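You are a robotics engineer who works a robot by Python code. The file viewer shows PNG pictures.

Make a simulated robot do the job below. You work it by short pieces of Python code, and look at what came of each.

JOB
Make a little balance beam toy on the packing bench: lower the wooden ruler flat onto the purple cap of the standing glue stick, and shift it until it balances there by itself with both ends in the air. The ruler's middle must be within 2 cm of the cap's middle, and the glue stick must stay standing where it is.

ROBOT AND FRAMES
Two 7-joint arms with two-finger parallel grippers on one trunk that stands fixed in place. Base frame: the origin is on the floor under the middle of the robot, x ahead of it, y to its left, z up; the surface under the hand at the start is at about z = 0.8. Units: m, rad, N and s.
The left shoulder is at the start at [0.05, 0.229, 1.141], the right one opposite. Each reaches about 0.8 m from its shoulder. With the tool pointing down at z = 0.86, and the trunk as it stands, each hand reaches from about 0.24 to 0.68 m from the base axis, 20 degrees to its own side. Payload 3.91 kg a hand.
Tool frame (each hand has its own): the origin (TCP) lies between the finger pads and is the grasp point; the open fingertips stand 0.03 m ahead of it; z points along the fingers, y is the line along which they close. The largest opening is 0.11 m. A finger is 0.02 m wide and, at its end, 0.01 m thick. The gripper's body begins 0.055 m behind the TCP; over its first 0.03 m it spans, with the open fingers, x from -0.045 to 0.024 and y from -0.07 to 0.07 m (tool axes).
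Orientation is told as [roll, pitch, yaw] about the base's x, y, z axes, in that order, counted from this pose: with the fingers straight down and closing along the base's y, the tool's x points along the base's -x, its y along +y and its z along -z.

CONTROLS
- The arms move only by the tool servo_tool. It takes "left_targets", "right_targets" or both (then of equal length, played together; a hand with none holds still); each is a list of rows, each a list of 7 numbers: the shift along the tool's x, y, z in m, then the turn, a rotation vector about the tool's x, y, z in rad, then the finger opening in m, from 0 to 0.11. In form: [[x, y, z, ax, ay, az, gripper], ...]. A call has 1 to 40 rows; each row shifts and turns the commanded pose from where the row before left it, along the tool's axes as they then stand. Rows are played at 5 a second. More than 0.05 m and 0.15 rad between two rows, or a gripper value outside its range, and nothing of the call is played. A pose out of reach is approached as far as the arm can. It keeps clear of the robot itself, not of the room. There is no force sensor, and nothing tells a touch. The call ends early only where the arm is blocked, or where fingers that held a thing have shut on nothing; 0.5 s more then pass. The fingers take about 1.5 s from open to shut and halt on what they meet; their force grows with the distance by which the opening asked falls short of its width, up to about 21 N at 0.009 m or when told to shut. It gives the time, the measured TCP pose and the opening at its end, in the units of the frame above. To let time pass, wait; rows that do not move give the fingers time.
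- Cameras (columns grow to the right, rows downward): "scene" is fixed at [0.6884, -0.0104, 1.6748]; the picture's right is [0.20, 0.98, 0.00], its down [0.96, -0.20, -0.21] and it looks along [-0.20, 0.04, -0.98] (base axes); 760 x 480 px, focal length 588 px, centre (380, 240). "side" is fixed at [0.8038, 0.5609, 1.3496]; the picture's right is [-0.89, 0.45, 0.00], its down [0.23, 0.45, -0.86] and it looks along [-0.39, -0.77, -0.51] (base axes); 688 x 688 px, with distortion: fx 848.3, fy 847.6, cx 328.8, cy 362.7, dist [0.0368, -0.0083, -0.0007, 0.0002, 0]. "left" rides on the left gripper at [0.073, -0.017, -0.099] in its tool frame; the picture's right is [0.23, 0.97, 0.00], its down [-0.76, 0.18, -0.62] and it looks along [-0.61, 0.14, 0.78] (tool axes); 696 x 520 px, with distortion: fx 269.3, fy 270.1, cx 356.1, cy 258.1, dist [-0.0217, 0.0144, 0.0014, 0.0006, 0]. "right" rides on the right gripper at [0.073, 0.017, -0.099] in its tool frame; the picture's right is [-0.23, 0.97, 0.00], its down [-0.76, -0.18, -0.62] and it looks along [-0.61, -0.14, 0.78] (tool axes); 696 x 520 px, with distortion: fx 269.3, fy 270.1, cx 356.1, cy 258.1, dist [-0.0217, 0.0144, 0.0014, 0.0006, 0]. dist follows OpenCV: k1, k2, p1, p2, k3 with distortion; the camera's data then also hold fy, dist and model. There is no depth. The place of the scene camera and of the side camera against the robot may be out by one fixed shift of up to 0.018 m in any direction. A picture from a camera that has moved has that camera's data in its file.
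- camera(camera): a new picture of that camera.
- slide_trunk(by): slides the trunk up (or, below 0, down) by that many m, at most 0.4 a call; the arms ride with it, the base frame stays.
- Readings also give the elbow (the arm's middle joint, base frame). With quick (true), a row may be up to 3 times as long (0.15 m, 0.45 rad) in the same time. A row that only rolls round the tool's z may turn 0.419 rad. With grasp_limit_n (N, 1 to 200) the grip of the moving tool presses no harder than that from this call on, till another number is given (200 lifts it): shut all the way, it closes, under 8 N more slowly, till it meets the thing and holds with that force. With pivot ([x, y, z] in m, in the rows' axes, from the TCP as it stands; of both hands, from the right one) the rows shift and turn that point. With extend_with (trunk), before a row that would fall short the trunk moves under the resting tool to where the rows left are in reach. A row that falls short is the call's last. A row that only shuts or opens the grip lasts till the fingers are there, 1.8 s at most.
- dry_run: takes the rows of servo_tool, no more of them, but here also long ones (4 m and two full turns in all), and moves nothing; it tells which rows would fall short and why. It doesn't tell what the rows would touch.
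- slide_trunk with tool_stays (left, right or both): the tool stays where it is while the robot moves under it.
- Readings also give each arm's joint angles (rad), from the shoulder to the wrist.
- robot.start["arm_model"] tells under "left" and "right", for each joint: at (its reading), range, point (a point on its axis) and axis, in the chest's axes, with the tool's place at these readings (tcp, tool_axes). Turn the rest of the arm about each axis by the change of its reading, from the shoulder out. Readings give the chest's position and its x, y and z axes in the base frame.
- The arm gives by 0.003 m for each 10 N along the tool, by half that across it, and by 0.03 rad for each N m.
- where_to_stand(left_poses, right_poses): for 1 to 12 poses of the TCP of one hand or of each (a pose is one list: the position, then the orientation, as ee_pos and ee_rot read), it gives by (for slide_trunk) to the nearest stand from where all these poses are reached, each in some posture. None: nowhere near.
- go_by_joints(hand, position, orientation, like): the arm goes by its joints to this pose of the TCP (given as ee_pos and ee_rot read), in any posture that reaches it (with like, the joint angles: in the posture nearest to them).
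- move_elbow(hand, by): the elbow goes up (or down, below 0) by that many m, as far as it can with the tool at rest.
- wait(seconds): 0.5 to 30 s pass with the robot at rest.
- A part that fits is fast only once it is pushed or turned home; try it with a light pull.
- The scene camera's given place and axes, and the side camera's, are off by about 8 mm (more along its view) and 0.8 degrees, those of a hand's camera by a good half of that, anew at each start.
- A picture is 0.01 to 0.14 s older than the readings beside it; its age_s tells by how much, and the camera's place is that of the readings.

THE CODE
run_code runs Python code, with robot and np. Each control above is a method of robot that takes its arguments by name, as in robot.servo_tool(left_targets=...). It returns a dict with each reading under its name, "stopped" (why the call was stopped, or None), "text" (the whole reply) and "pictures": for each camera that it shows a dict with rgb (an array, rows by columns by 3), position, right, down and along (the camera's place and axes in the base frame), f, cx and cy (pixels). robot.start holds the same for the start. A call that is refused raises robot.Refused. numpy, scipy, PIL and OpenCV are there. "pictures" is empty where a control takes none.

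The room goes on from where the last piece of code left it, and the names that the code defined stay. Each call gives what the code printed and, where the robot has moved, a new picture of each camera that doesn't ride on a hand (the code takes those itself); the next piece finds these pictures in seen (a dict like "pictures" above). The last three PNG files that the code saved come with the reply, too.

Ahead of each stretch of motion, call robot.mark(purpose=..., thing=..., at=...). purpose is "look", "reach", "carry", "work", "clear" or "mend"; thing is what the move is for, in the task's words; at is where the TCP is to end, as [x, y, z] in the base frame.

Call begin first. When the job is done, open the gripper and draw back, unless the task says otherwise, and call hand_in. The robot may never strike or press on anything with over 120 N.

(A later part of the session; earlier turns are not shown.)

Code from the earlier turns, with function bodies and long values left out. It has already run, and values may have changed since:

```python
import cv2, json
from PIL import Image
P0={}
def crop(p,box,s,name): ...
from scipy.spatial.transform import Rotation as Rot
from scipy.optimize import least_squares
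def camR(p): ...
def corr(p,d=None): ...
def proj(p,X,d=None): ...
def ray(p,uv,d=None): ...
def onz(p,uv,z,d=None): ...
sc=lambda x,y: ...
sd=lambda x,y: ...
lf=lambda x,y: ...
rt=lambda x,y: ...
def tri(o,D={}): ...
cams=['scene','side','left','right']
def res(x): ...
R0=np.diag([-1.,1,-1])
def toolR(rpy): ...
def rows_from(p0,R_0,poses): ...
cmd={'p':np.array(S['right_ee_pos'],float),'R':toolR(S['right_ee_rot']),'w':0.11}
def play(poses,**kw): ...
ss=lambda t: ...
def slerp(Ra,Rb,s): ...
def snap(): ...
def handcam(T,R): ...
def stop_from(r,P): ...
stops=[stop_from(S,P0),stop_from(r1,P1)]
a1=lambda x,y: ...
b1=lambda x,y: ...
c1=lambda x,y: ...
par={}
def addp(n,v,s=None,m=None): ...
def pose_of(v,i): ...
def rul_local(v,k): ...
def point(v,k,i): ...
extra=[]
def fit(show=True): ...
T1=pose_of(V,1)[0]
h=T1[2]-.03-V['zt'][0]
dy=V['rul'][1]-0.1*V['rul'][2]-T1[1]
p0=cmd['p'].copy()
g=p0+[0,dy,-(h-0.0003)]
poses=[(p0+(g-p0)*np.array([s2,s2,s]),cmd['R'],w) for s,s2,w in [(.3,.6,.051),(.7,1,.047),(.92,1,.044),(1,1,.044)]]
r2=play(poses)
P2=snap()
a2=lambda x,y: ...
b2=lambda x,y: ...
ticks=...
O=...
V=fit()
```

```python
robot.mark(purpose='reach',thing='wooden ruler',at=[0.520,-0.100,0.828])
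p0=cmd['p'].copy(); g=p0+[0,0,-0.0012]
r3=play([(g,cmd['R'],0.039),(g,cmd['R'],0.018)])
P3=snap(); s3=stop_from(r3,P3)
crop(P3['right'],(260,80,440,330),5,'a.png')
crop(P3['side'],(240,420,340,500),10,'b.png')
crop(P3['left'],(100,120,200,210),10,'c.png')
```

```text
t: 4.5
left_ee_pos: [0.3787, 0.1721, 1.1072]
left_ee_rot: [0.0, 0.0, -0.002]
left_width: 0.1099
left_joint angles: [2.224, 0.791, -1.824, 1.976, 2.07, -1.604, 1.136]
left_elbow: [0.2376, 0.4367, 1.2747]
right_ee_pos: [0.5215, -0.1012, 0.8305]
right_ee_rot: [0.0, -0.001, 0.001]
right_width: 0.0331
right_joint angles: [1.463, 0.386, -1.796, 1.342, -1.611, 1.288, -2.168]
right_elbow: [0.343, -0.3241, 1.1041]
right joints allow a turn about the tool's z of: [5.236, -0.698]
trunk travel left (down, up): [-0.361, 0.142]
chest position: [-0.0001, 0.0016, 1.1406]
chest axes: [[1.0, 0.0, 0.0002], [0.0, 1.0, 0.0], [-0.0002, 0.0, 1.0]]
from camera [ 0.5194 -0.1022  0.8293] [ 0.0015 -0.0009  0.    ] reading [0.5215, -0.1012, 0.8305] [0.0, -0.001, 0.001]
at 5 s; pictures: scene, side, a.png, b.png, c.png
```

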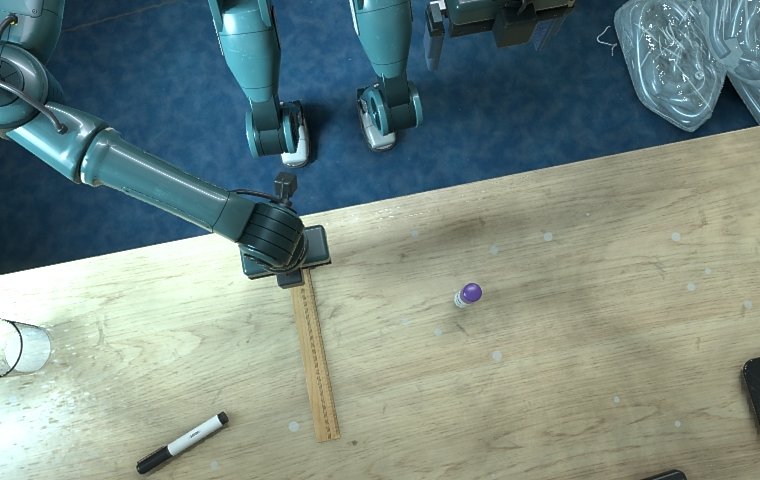

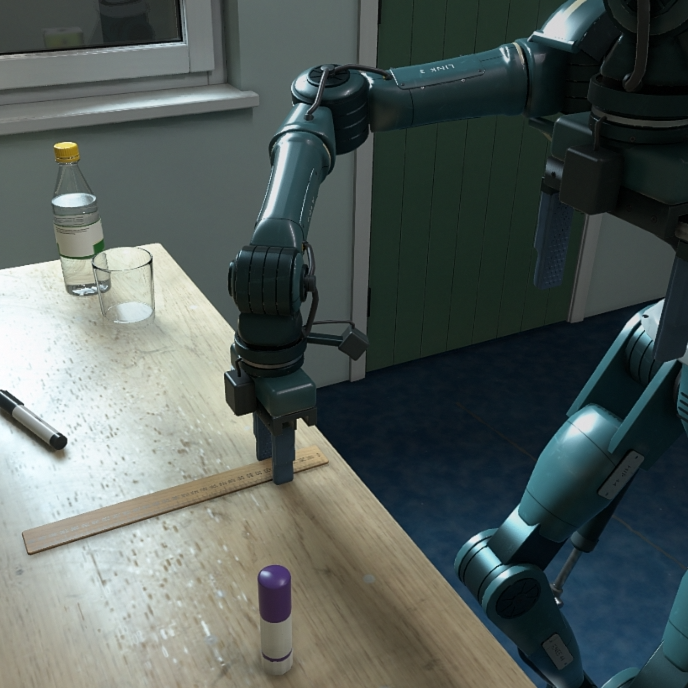

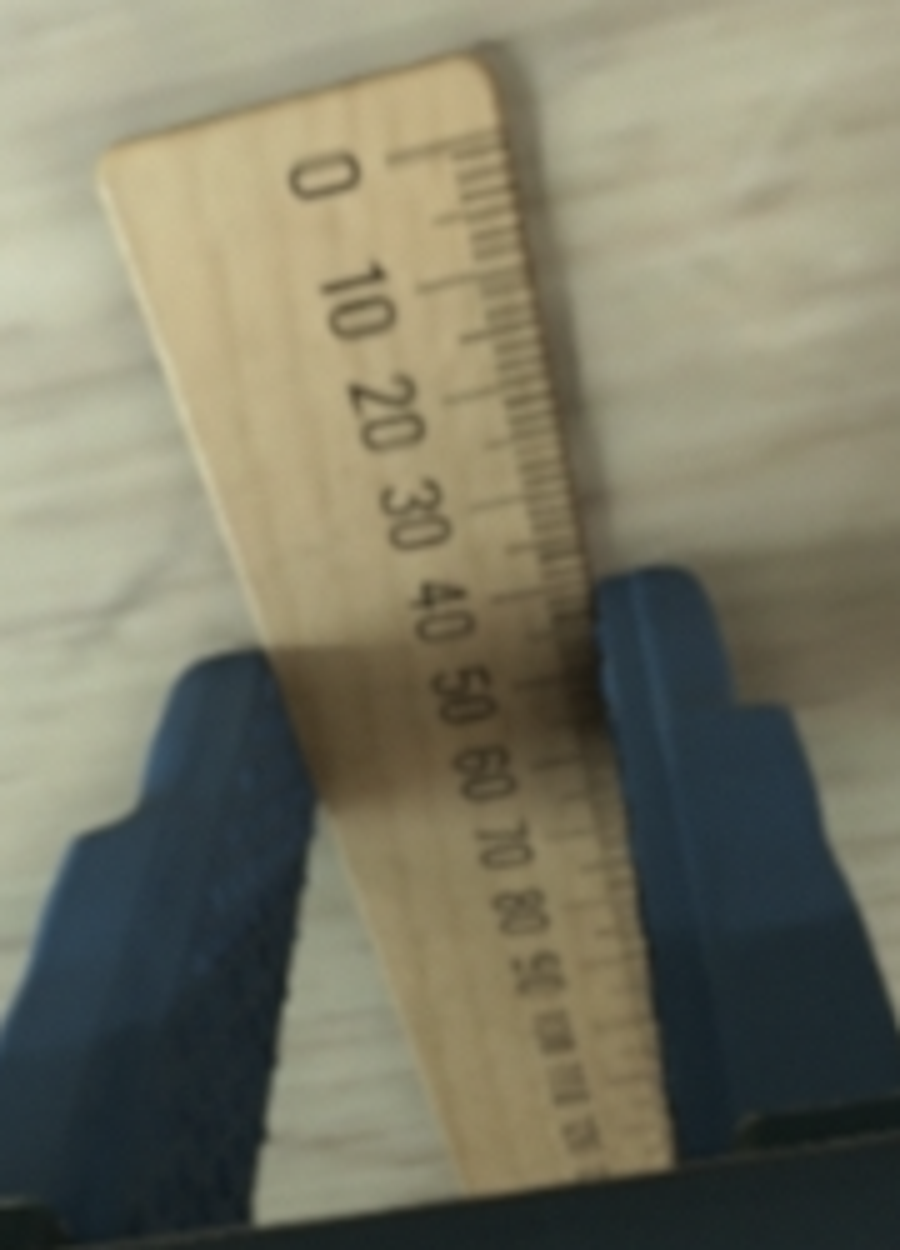

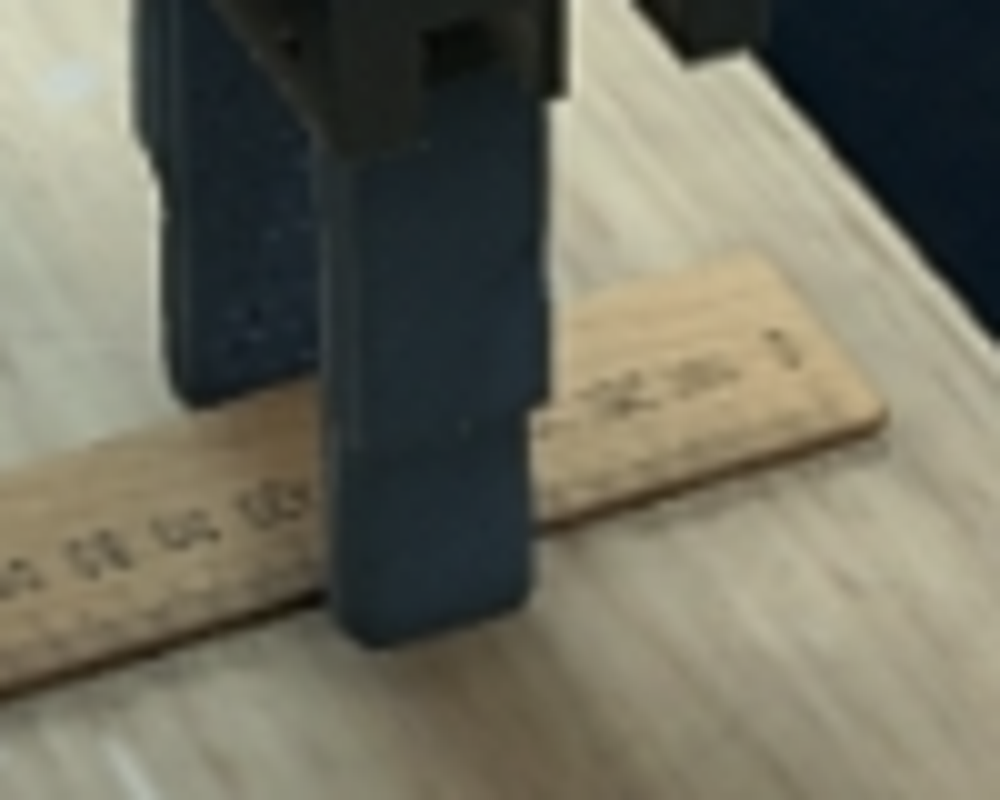

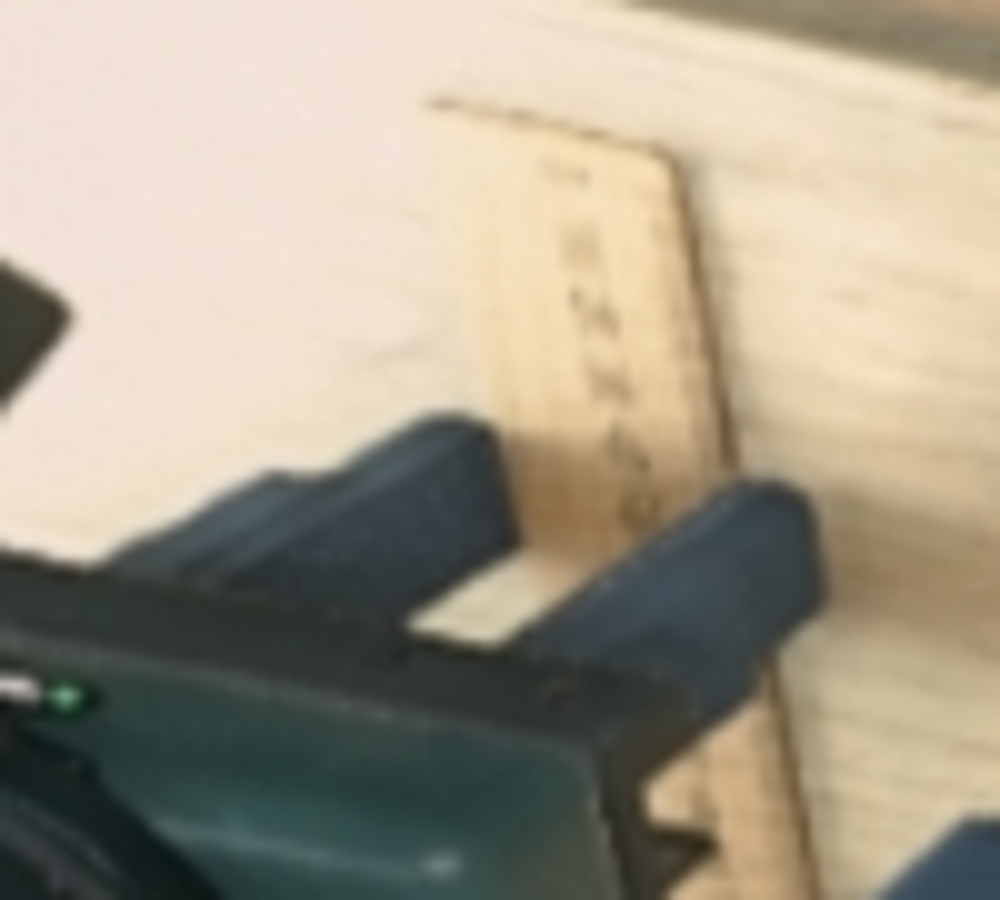

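```python
yawT=0.55; d=0.099
tgt=np.array([V['cap'][0]-d*np.cos(yawT),V['cap'][1]-d*np.sin(yawT),V['cap'][2]+0.0315]); print(tgt)
robot.mark(purpose='carry',thing='wooden ruler',at=[float(a) for a in tgt.round(3)])
p0=cmd['p'].copy(); Ra=cmd['R']; n=8; poses=[]
for i in range(1,n+1):
    t=i/n; s=ss((t-0.3)/0.7)
    poses.append((p0+[0.003*s,0.035*s,0.105*ss(t)],Rot.from_euler('z',0.11*s).as_matrix()@Ra,0.018))
r4=play(poses)
P4=snap(); s4=stop_from(r4,P4)
crop(P4['right'],(260,80,440,330),5,'a.png')
crop(P4['side'],(0,350,360,688),3,'b.png')
crop(P4['scene'],(260,210,510,480),4,'c.png')
```

```text
[0.5358 0.0787 0.925 ]
t: 6.5
left_ee_pos: [0.3789, 0.1721, 1.1072]
left_ee_rot: [0.0, 0.0, -0.002]
left_width: 0.1099
left_joint angles: [2.224, 0.791, -1.824, 1.976, 2.07, -1.604, 1.136]
left_elbow: [0.2376, 0.4367, 1.2747]
right_ee_pos: [0.5224, -0.0672, 0.9341]
right_ee_rot: [0.001, 0.003, 0.108]
right_width: 0.0331
right_joint angles: [1.621, 0.33, -1.698, 1.353, -1.497, 1.473, -2.232]
right_elbow: [0.3503, -0.3128, 1.1527]
right joints allow a turn about the tool's z of: [5.236, -0.698]
trunk travel left (down, up): [-0.361, 0.142]
chest position: [-0.0, 0.0016, 1.1406]
chest axes: [[1.0, 0.0, -0.0001], [0.0, 1.0, -0.0001], [0.0001, 0.0001, 1.0]]
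from camera [ 0.5223 -0.0679  0.9359] [0.0006 0.0038 0.1074] reading [0.5224, -0.0672, 0.9341] [0.001, 0.003, 0.108]
at 7 s; pictures: scene, side, a.png, b.png, c.png
```

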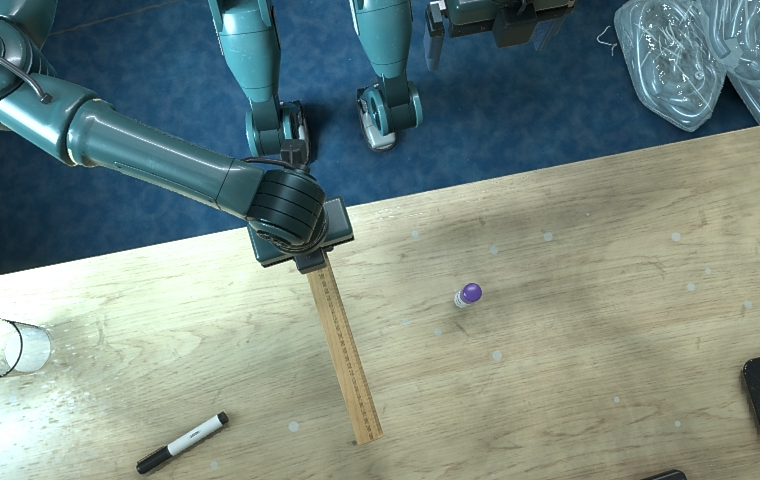

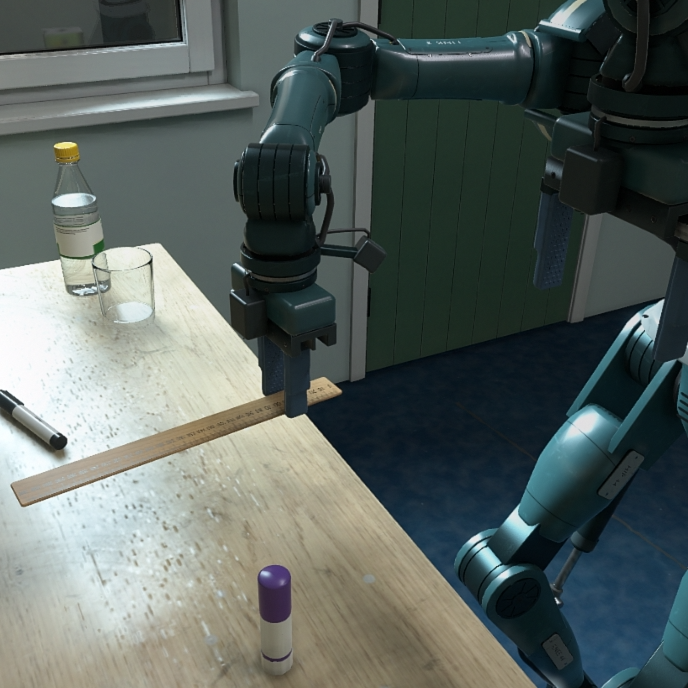

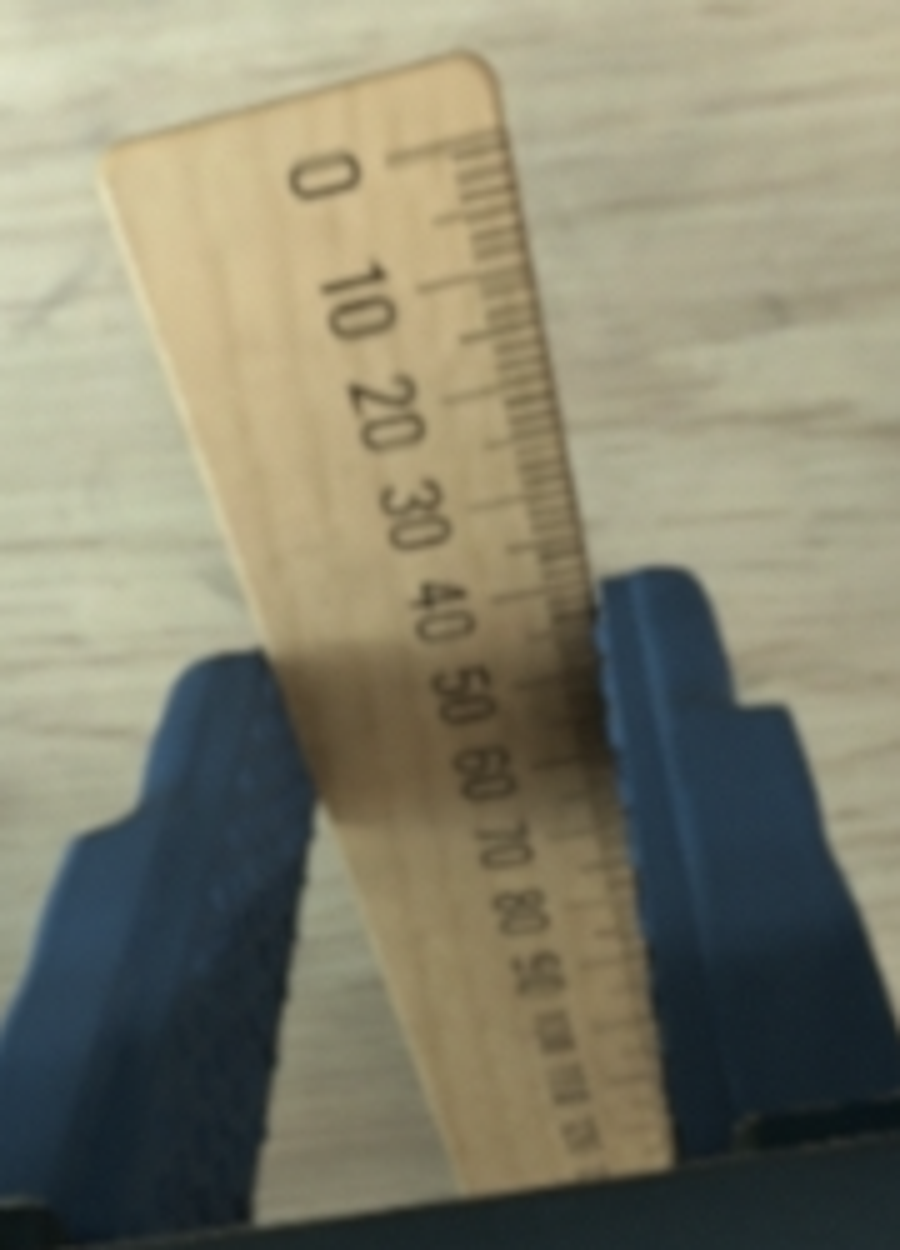

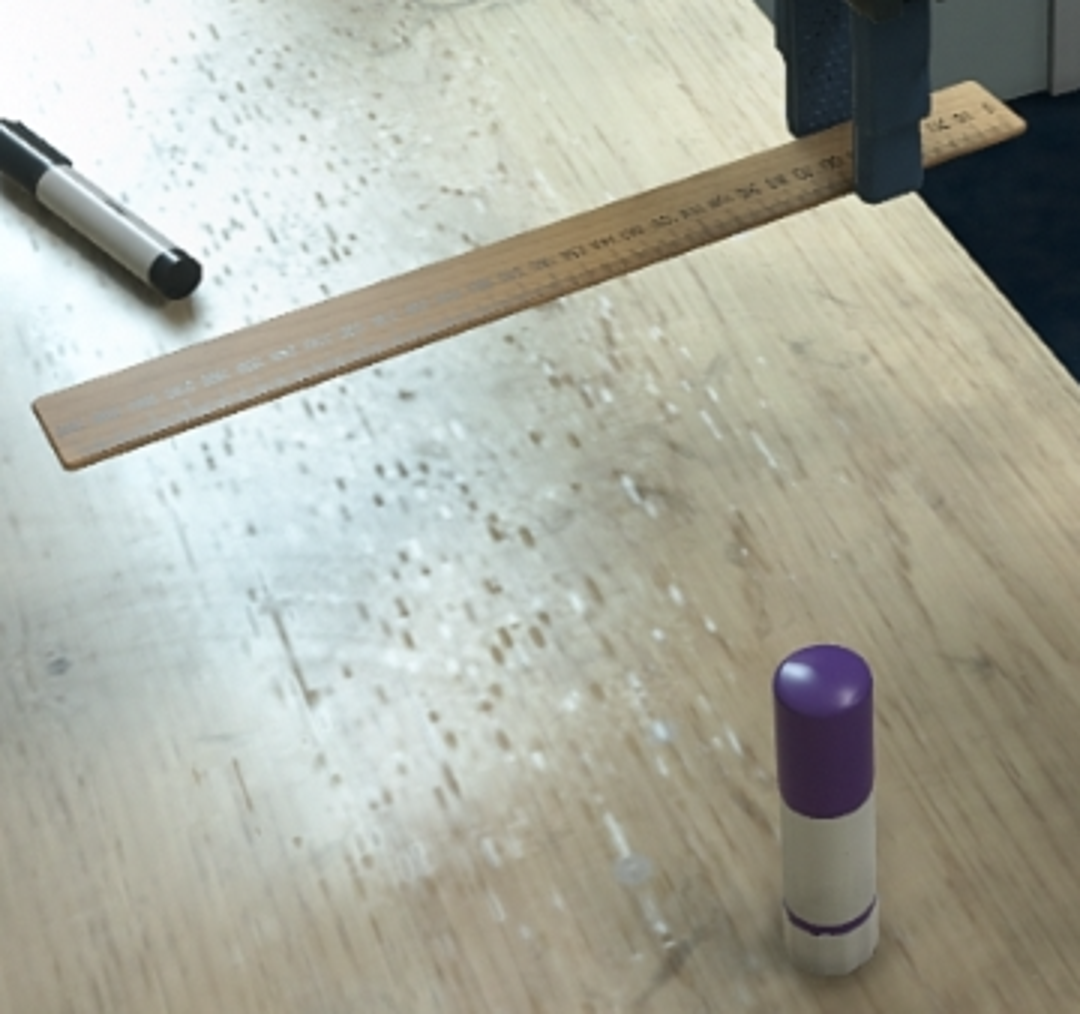

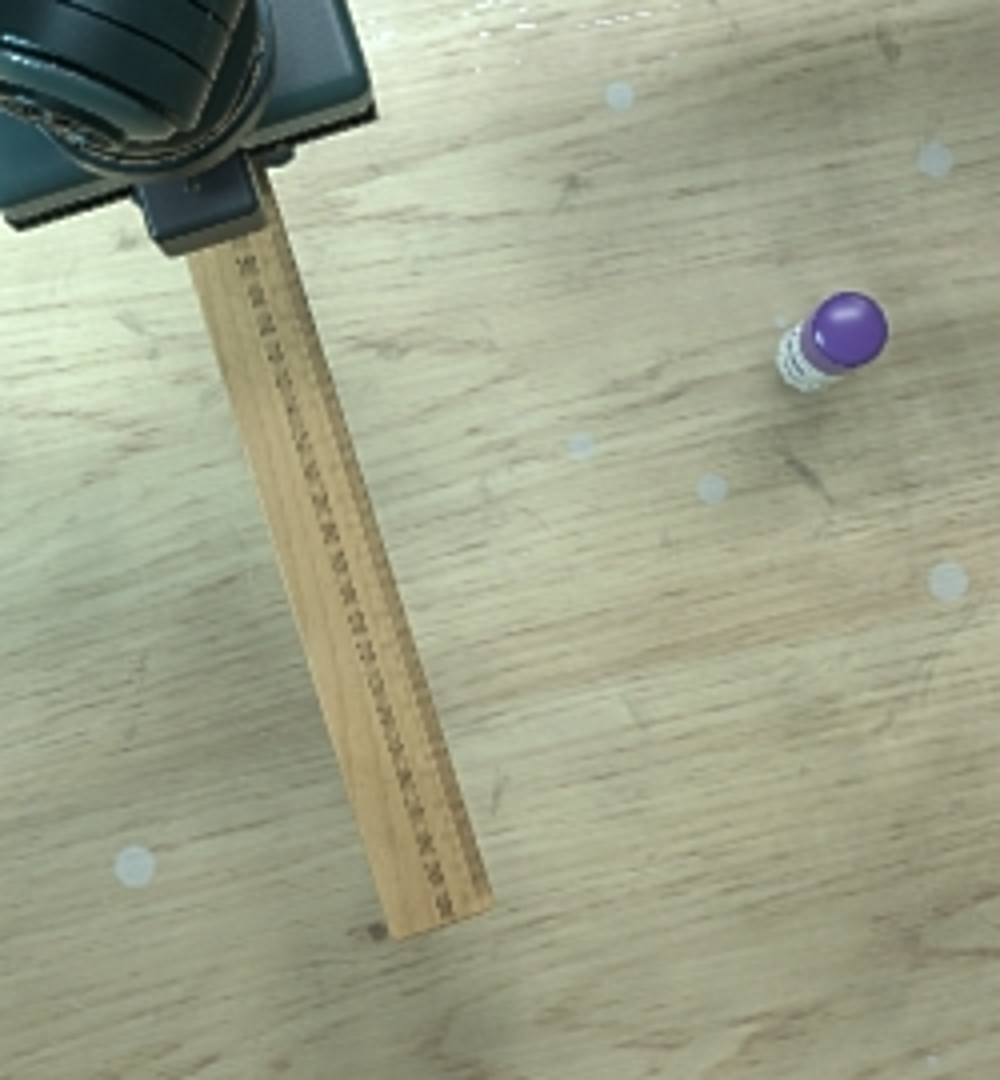

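```python
s4['held']='H'; stops.append(s4)  # index 3
addp('S3',np.zeros(6),[.0007]*3+[.002]*3); addp('H',[0.099,0,-0.031,0,0,0],[.001,.001,.001,.005,.005,.005])
a4=lambda x,y:(260+x/5,80+y/5); b4=lambda x,y:(x/3,350+y/3)
ticksH={0:(387,159),10:(417,290),20:(445,405),30:(470,511),40:(493,604),50:(514,690),60:(535,767)}
O+=[(('t',m),'right',3,a4(*uv),.6) for m,uv in ticksH.items()]
O+=[('rA','right',3,a4(88,153),.6),('rB','right',3,a4(488,41),.6),
 ('rA','side',3,b4(974,79),.4),('rB','side',3,b4(1029,125),.4),('rC','side',3,b4(67,467),.4),('rD','side',3,b4(30,401),.4),
 ('rC','scene',3,sc(496,905),.4),('rD','scene',3,sc(394,940),.4)]
V=fit()
def held_pose(v,i):
    T,R=pose_of(v,i); h=v[stops[i]['held']]
    return T+R@R0@h[:3], Rot.from_matrix(R@R0@Rot.from_euler('xyz',h[3:]).as_matrix())
m,Rr=held_pose(V,3); print(m,Rr.as_euler('xyz'),pose_of(V,3)[0],cmd['p'])
```

```text
Dscene [-0.001  -0.0054  0.0035 -0.0062  0.003   0.0026] +- [0.0029 0.0025 0.002  0.0029 0.0034 0.0023]
Dside [ 0.0058 -0.007  -0.0016 -0.0015  0.0044 -0.0071] +- [0.0021 0.0019 0.0021 0.0021 0.0024 0.0015]
Dleft [-0.0015  0.0025 -0.0006  0.0048 -0.0006  0.0041] +- [0.0016 0.0017 0.0013 0.0032 0.0031 0.0022]
Dright [ 0.0025 -0.0013  0.005  -0.0032  0.0074 -0.0076] +- [0.0004 0.0003 0.0005 0.0022 0.0023 0.0018]
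S0 [ 0.0002 -0.0002  0.0002  0.001   0.0002  0.0011] +- [0.0005 0.0006 0.0006 0.0017 0.0018 0.0015]
S1 [-0.0008 -0.0001  0.0001 -0.0008  0.0005 -0.    ] +- [0.0004 0.0004 0.0005 0.0018 0.0019 0.0015]
zt [0.7985] +- [0.0006]
th [0.0032] +- [0.0004]
rul [ 0.6195 -0.1005 -0.0004  0.3115  0.0332] +- [0.0006 0.0005 0.0024 0.0008 0.0002]
cap [0.6201 0.13   0.8939] +- [0.0008 0.0008 0.0007]
fin [0.0095 0.0009] +- [0.0001 0.0001]
tick [0.006  1.0077 0.0069] +- [0.0001 0.0048 0.0001]
S2 [ 0.0002 -0.0003  0.0002 -0.0001 -0.0007 -0.0008] +- [0.0004 0.0004 0.0005 0.002  0.002  0.0017]
S3 [ 0.0003  0.0007 -0.0008 -0.0001  0.0003  0.0001] +- [0.0005 0.0006 0.0006 0.002  0.0019 0.0018]
H [ 0.099   0.0003 -0.0309 -0.0011  0.0027  0.0022] +- [0.0004 0.0004 0.0006 0.0047 0.0026 0.0026]
cost 49.214633642035764 108
  big rA left 0 [-1.843  -0.3753]
  big ('f', -1, -1) side 0 [1.1288 0.0214]
[ 0.6209 -0.0558  0.9029] [-0.0004  0.0065  0.11  ] [ 0.5227 -0.0668  0.9342] [ 0.523  -0.0668  0.9359]
at 7 s; pictures: none, as the robot has not moved
```

```python
def cmd_for(v,i,mid_goal,yaw):
    m,Rr=held_pose(v,i); T,R=pose_of(v,i)
    dR=Rot.from_euler('z',yaw).as_matrix()@Rr.as_matrix().T
    Tn=mid_goal+dR@(T-m)
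    return cmd['p']+(Tn-T),dR@cmd['R']
g,Rg=cmd_for(V,3,V['cap']+[0,0,0.010],yawT); print(g,Rot.from_matrix(Rg@R0).as_euler('xyz'))
p0=cmd['p'].copy(); Ra=cmd['R']; n=14; poses=[]
for i in range(1,n+1):
    t=i/n; s=ss(t/0.87)
    poses.append((p0+(g-p0)*s+[0,0,0.018*ss(t/0.35)*ss((1-t)/0.35)],slerp(Ra,Rg,s),0.018))
dr=robot.dry_run(right_targets=rows_from(cmd['p'],cmd['R'],poses)); print(dr['text'])
assert 'every row is in reach' in dr['text']
robot.mark(purpose='carry',thing='wooden ruler',at=[float(a) for a in tgt.round(3)])
r5=play(poses)
P5=snap(); s5=stop_from(r5,P5)
crop(P5['right'],(260,80,440,330),5,'a.png')
crop(P5['side'],(100,450,440,688),4,'b.png')
crop(P5['scene'],(360,180,600,400),5,'c.png')
```

```text
[0.536  0.0782 0.9361] [ 0.0004 -0.0065  0.547 ]
every row is in reach
t: 9.6
left_ee_pos: [0.3789, 0.1721, 1.1072]
left_ee_rot: [0.0, 0.0, -0.002]
left_width: 0.1099
left_joint angles: [2.224, 0.791, -1.824, 1.976, 2.07, -1.604, 1.136]
left_elbow: [0.2376, 0.4367, 1.2747]
right_ee_pos: [0.5357, 0.0781, 0.936]
right_ee_rot: [0.003, -0.012, 0.546]
right_width: 0.0331
right_joint angles: [1.587, -0.148, -1.665, 0.848, -1.497, 1.496, -2.695]
right_elbow: [0.3542, -0.161, 1.1423]
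right joints allow a turn about the tool's z of: [5.76, -0.175]
trunk travel left (down, up): [-0.361, 0.142]
chest position: [0.0001, 0.0016, 1.1406]
chest axes: [[1.0, 0.0, -0.0001], [0.0, 1.0, 0.0], [0.0001, 0.0, 1.0]]
from camera [0.5344 0.0763 0.9353] [ 0.0039 -0.011   0.5462] reading [0.5357, 0.0781, 0.936] [0.003, -0.012, 0.546]
at 10 s; pictures: scene, side, a.png, b.png, c.png
```

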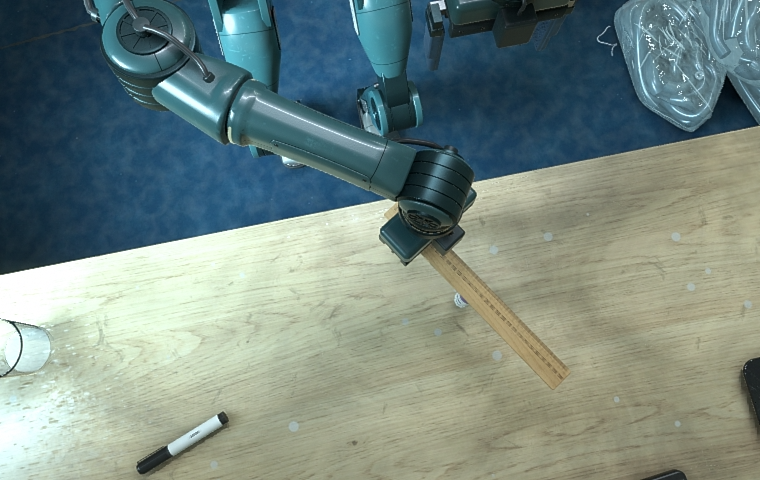

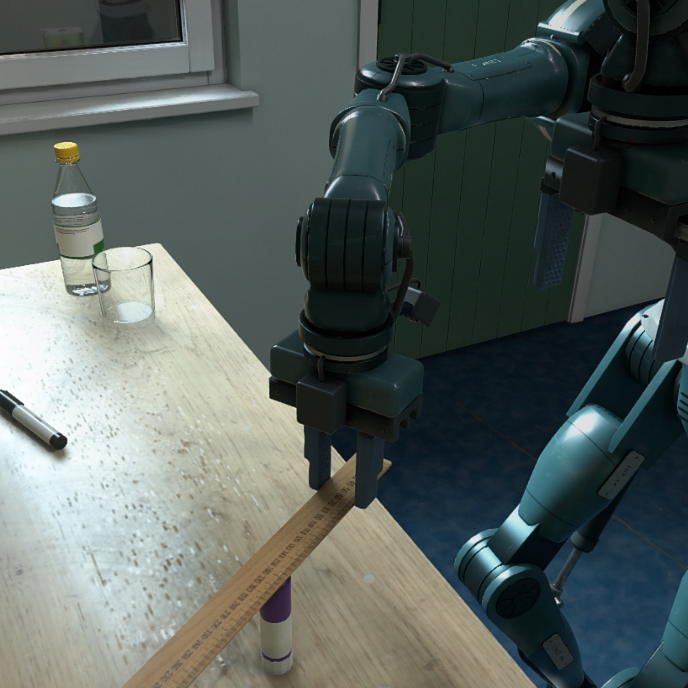

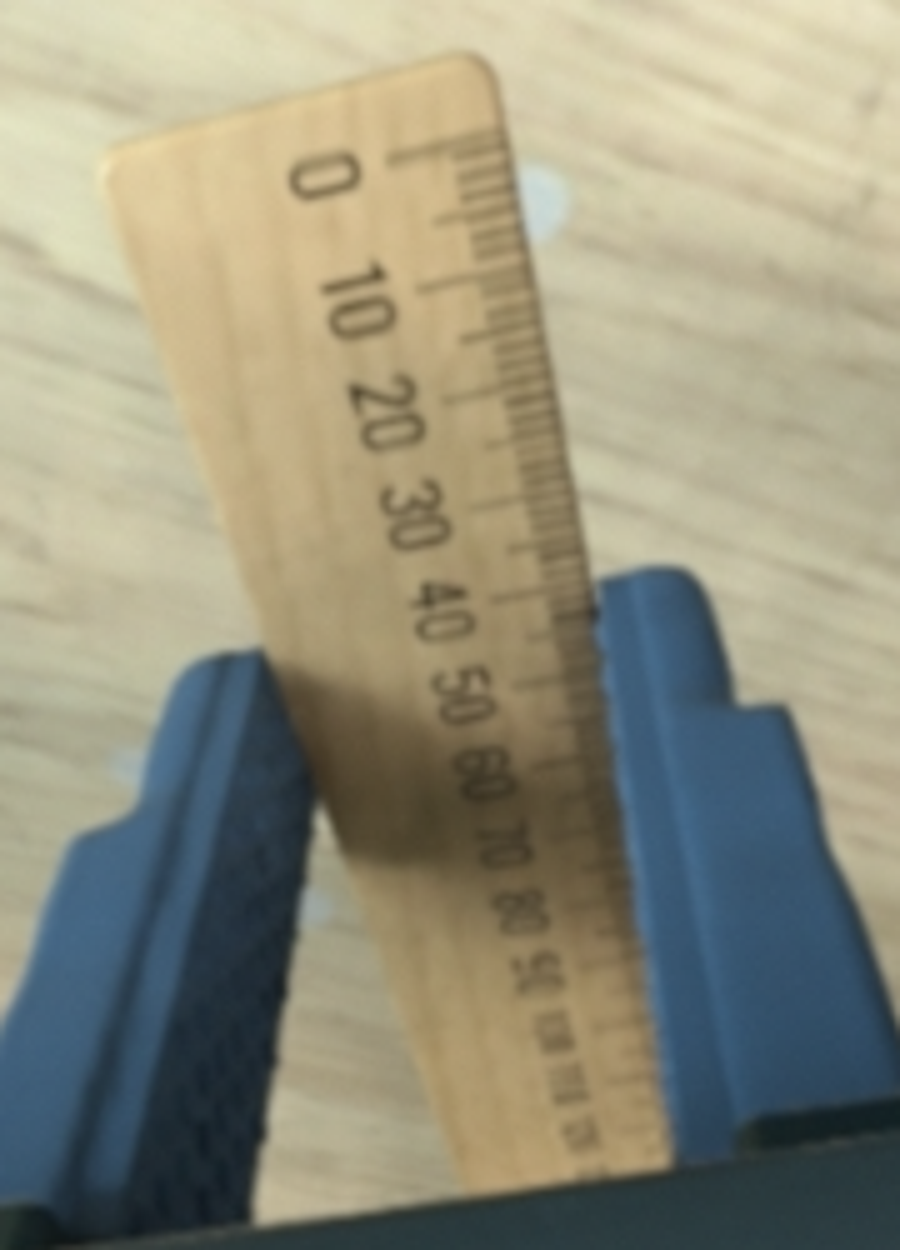

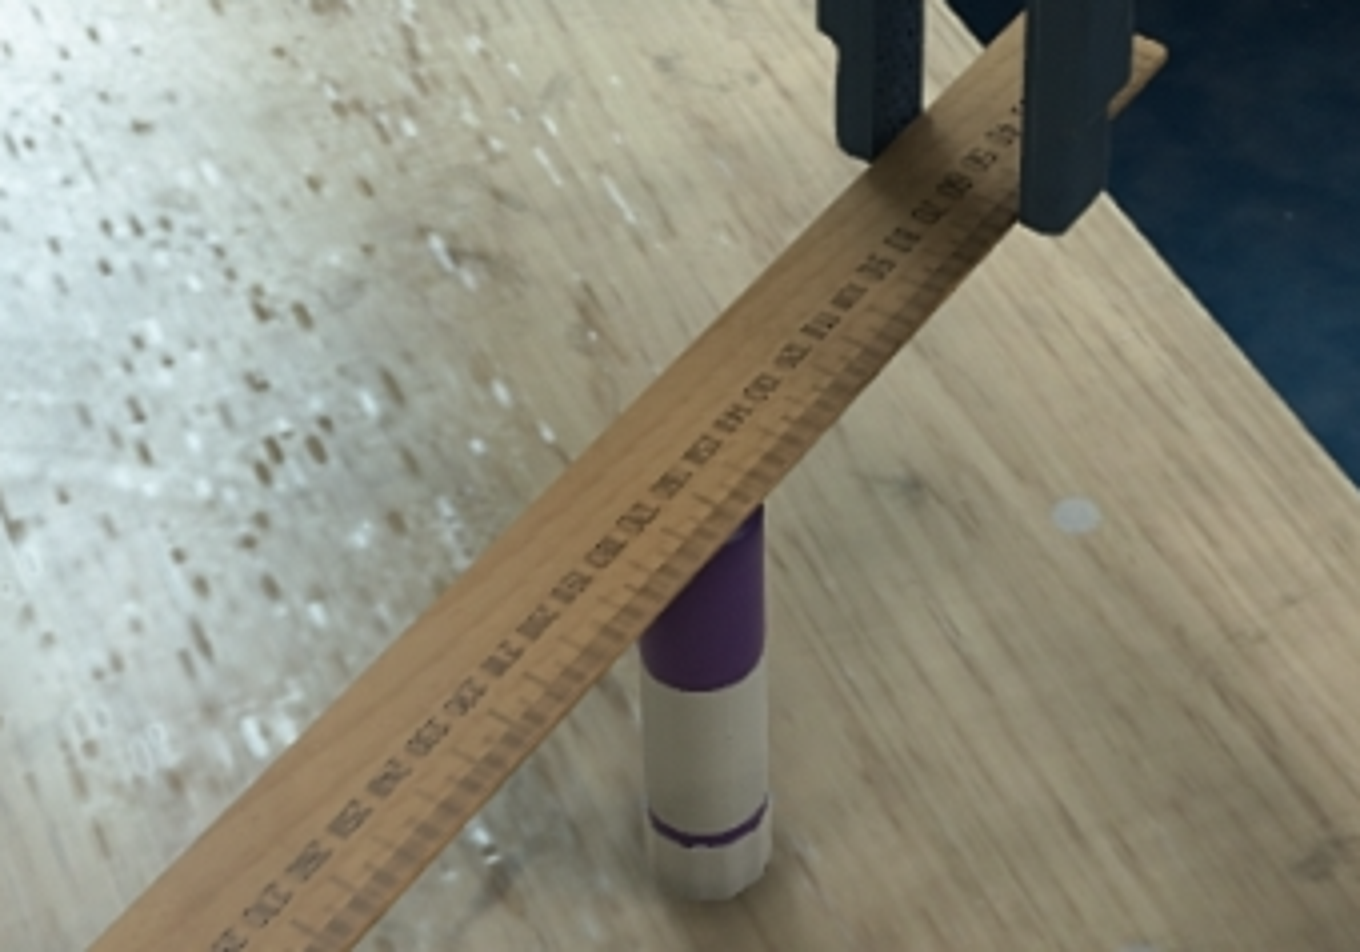

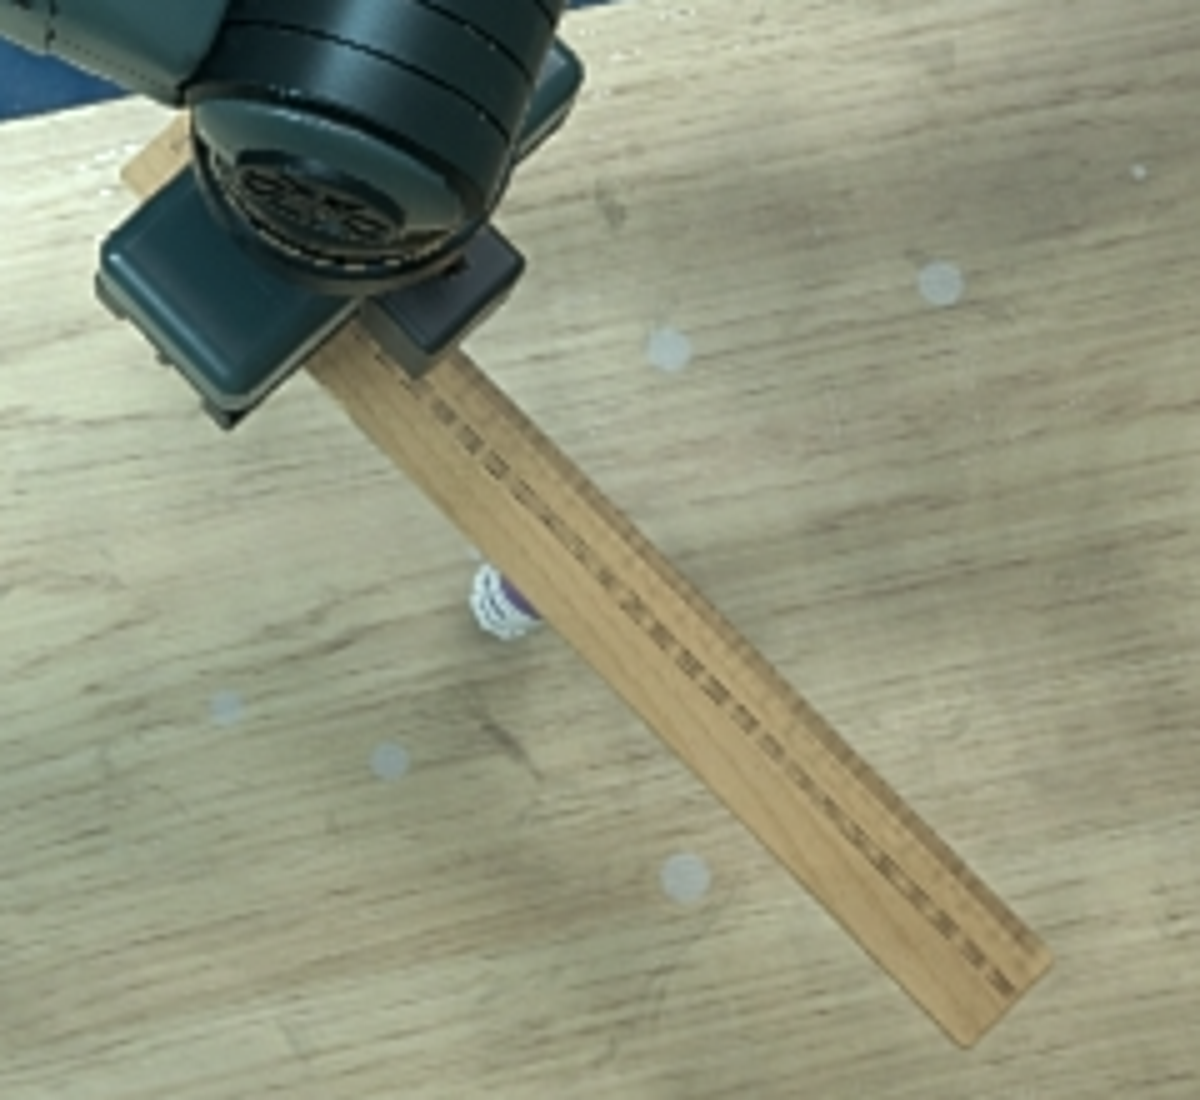

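```python
from scipy.ndimage import map_coordinates, gaussian_filter1d
s5['held']='H'; stops.append(s5); addp('S4',np.zeros(6),[.0007]*3+[.002]*3)
b5=lambda x,y:(100+x/4,450+y/4); c5=lambda x,y:(360+x/5,180+y/5)
O+=[('rA','scene',4,c5(116,175),.4),('rC','scene',4,c5(1057,961),.4),('rD','scene',4,c5(966,1051),.4),('rB','side',4,b5(1171,47),.4)]
def edge_res(v,c,i,k1,k2,uv):
    a,b=point(v,k1,i),point(v,k2,i); pts=proj(P0[c],a+np.linspace(0,1,60)[:,None]*(b-a),v['D'+c])
    out=[]
    for u in np.atleast_2d(uv):
        j=min(np.argmin(np.linalg.norm(pts-u,axis=1)),58); t=pts[j+1]-pts[j]; t/=np.linalg.norm(t); e=u-pts[j]; out.append(t[0]*e[1]-t[1]*e[0])
    return np.array(out)
eAD=np.array([b5(88,950),b5(480,557),b5(873,162),b5(1024,14)]); eBC=np.array([b5(358,950),b5(641,634),b5(763,502),b5(1018,219)])
extra[:]=[lambda v:edge_res(v,'side',4,'rA','rD',eAD)/.5,lambda v:edge_res(v,'side',4,'rBb','rCb',eBC)/.5]
V=fit()
m,Rr=held_pose(V,4); print('mid',m,Rr.as_euler('xyz'),'mid-cap',m-V['cap'],[f(V) for f in extra])
# cap outline
def cap_outline(c):
    p=P0[c]; im=p['rgb'].astype(float); cam=handcam(*pose_of(V,0)) if c=='right' else p
    ctr=proj(cam,V['cap'],V['D'+c])[0]; dn=proj(cam,V['cap']-[0,0,.03],V['D'+c])[0]-ctr; a0=np.arctan2(-dn[1],-dn[0])
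    rad={'side':26,'scene':14,'left':12,'right':15}[c]; pts=[]
    for a in a0+np.linspace(-2.05,2.05,41):
        rr=np.arange(rad*0.35,rad,0.1); xs=ctr[0]+rr*np.cos(a); ys=ctr[1]+rr*np.sin(a)
        g=map_coordinates(im[...,1]-0.6*im[...,2],[ys-.5,xs-.5],order=3); dg=gaussian_filter1d(g,5,order=1); j=np.argmax(dg); pts.append((xs[j],ys[j]))
    return cam,np.array(pts)
outl={c:cap_outline(c) for c in cams}
def cap_model(q,fil):
    x,y,z,R=q; an=np.linspace(0,2*np.pi,72,endpoint=False); P=[]
    for r_,z_ in [(R-fil+fil*np.sin(b),z-fil+fil*np.cos(b)) for b in np.linspace(0,np.pi/2,5)]+[(R,z-.035)]:
        P.append(np.c_[x+r_*np.cos(an),y+r_*np.sin(an),np.full(72,z_)])
    return np.vstack(P)
from scipy.spatial import ConvexHull
def cres(q,fil):
    r=[]
    for c,(cam,pts) in outl.items():
        eq=ConvexHull(proj(cam,cap_model(q,fil),V['D'+c])).equations
        r.append((pts@eq[:,:2].T+eq[:,2]).max(1))
    return np.concatenate(r)
for fil in (0.0001,0.001,0.002,0.003,0.004,0.006):
    s=least_squares(cres,np.r_[V['cap'],.0125],args=(fil,),loss='soft_l1',f_scale=.3,x_scale=.001); print(fil,s.x,s.cost)
def overlay(P,c,i,box,s,name):
    im=np.array(Image.fromarray(P[c]['rgb']).crop(box).resize(((box[2]-box[0])*s,(box[3]-box[1])*s),Image.BICUBIC))
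    f=lambda X:((proj(P0[c],X,V['D'+c])-box[:2])*s).round().astype(np.int32)
    cs=[point(V,k,i) for k in('rA','rB','rC','rD','rA')]
    cv2.polylines(im,[f(np.vstack([np.linspace(a,b,20) for a,b in zip(cs,cs[1:])]))],True,(255,0,0),1)
    an=np.linspace(0,2*np.pi,40); cv2.polylines(im,[f(V['cap']+.0125*np.c_[np.cos(an),np.sin(an),0*an])],True,(0,255,255),1)
    cv2.circle(im,tuple(map(int,f(held_pose(V,i)[0])[0])),3,(255,0,0),-1); cv2.circle(im,tuple(map(int,f(V['cap'])[0])),3,(0,255,255),-1)
    Image.fromarray(im).save(name)
overlay(P5,'left',4,(170,160,400,340),5,'a.png'); overlay(P5,'side',4,(100,450,440,688),4,'b.png'); overlay(P5,'scene',4,(360,180,600,400),5,'c.png')
```

```text
Dscene [-0.0006 -0.0061  0.0049 -0.007   0.002   0.002 ] +- [0.0027 0.0023 0.0018 0.0028 0.0032 0.0021]
Dside [ 0.0055 -0.0078 -0.0004 -0.0022  0.0047 -0.0074] +- [0.0019 0.0017 0.0019 0.0019 0.0022 0.0015]
Dleft [-0.0022  0.0022 -0.0001  0.0046 -0.0006  0.004 ] +- [0.0016 0.0016 0.0012 0.0031 0.0031 0.0021]
Dright [ 0.0025 -0.0013  0.0052 -0.0032  0.0072 -0.0078] +- [0.0003 0.0003 0.0005 0.0022 0.0022 0.0017]
S0 [ 0.0002 -0.0002  0.      0.0008  0.0003  0.0012] +- [0.0005 0.0006 0.0006 0.0017 0.0018 0.0014]
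S1 [-0.001  -0.0003  0.0002 -0.0007  0.0004 -0.    ] +- [0.0004 0.0004 0.0004 0.0018 0.0019 0.0015]
zt [0.7986] +- [0.0006]
th [0.0031] +- [0.0003]
rul [ 0.6193 -0.1006 -0.0002  0.3113  0.0332] +- [0.0005 0.0005 0.0023 0.0007 0.0002]
cap [0.6197 0.1295 0.8939] +- [0.0007 0.0007 0.0006]
fin [0.0094 0.0009] +- [0.0001 0.0001]
tick [0.006  1.0066 0.0069] +- [0.0001 0.0047 0.0001]
S2 [ 0.0001 -0.0005  0.0003 -0.0001 -0.0007 -0.0008] +- [0.0004 0.0004 0.0005 0.002  0.002  0.0017]
S3 [ 0.0001  0.0004 -0.0007 -0.0001  0.0002  0.0002] +- [0.0004 0.0005 0.0005 0.002  0.0017 0.0016]
H [ 0.099   0.0004 -0.0308 -0.0006  0.0022  0.0029] +- [0.0003 0.0003 0.0006 0.0046 0.0023 0.0023]
S4 [ 0.0004  0.0007  0.0001  0.0002 -0.      0.0002] +- [0.0005 0.0005 0.0005 0.0019 0.0018 0.0016]
cost 54.48573320588606 112
  big rA left 0 [-1.8404 -0.3951]
  big ('f', -1, -1) side 0 [ 1.1583 -0.0055]
mid [0.62   0.1299 0.9061] [ 0.003  -0.0095  0.5492] mid-cap [0.0003 0.0005 0.0121] [array([ 0.2155, -0.1275,  0.1313, -1.0257]), array([-1.342 ,  0.5988,  0.0741,  1.5072])]
0.0001 [0.6199 0.1295 0.8939 0.0123] 2.6824397373482323
0.001 [0.6199 0.1295 0.8944 0.0123] 2.7986601238486255
0.002 [0.6199 0.1295 0.895  0.0123] 3.0355796747824
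0.003 [0.6199 0.1295 0.8956 0.0124] 3.3890474665002737
0.004 [0.6199 0.1295 0.8962 0.0124] 3.850571532871891
0.006 [0.6199 0.1295 0.8974 0.0125] 5.075233786346106
at 10 s; pictures: a.png, b.png, c.png
```

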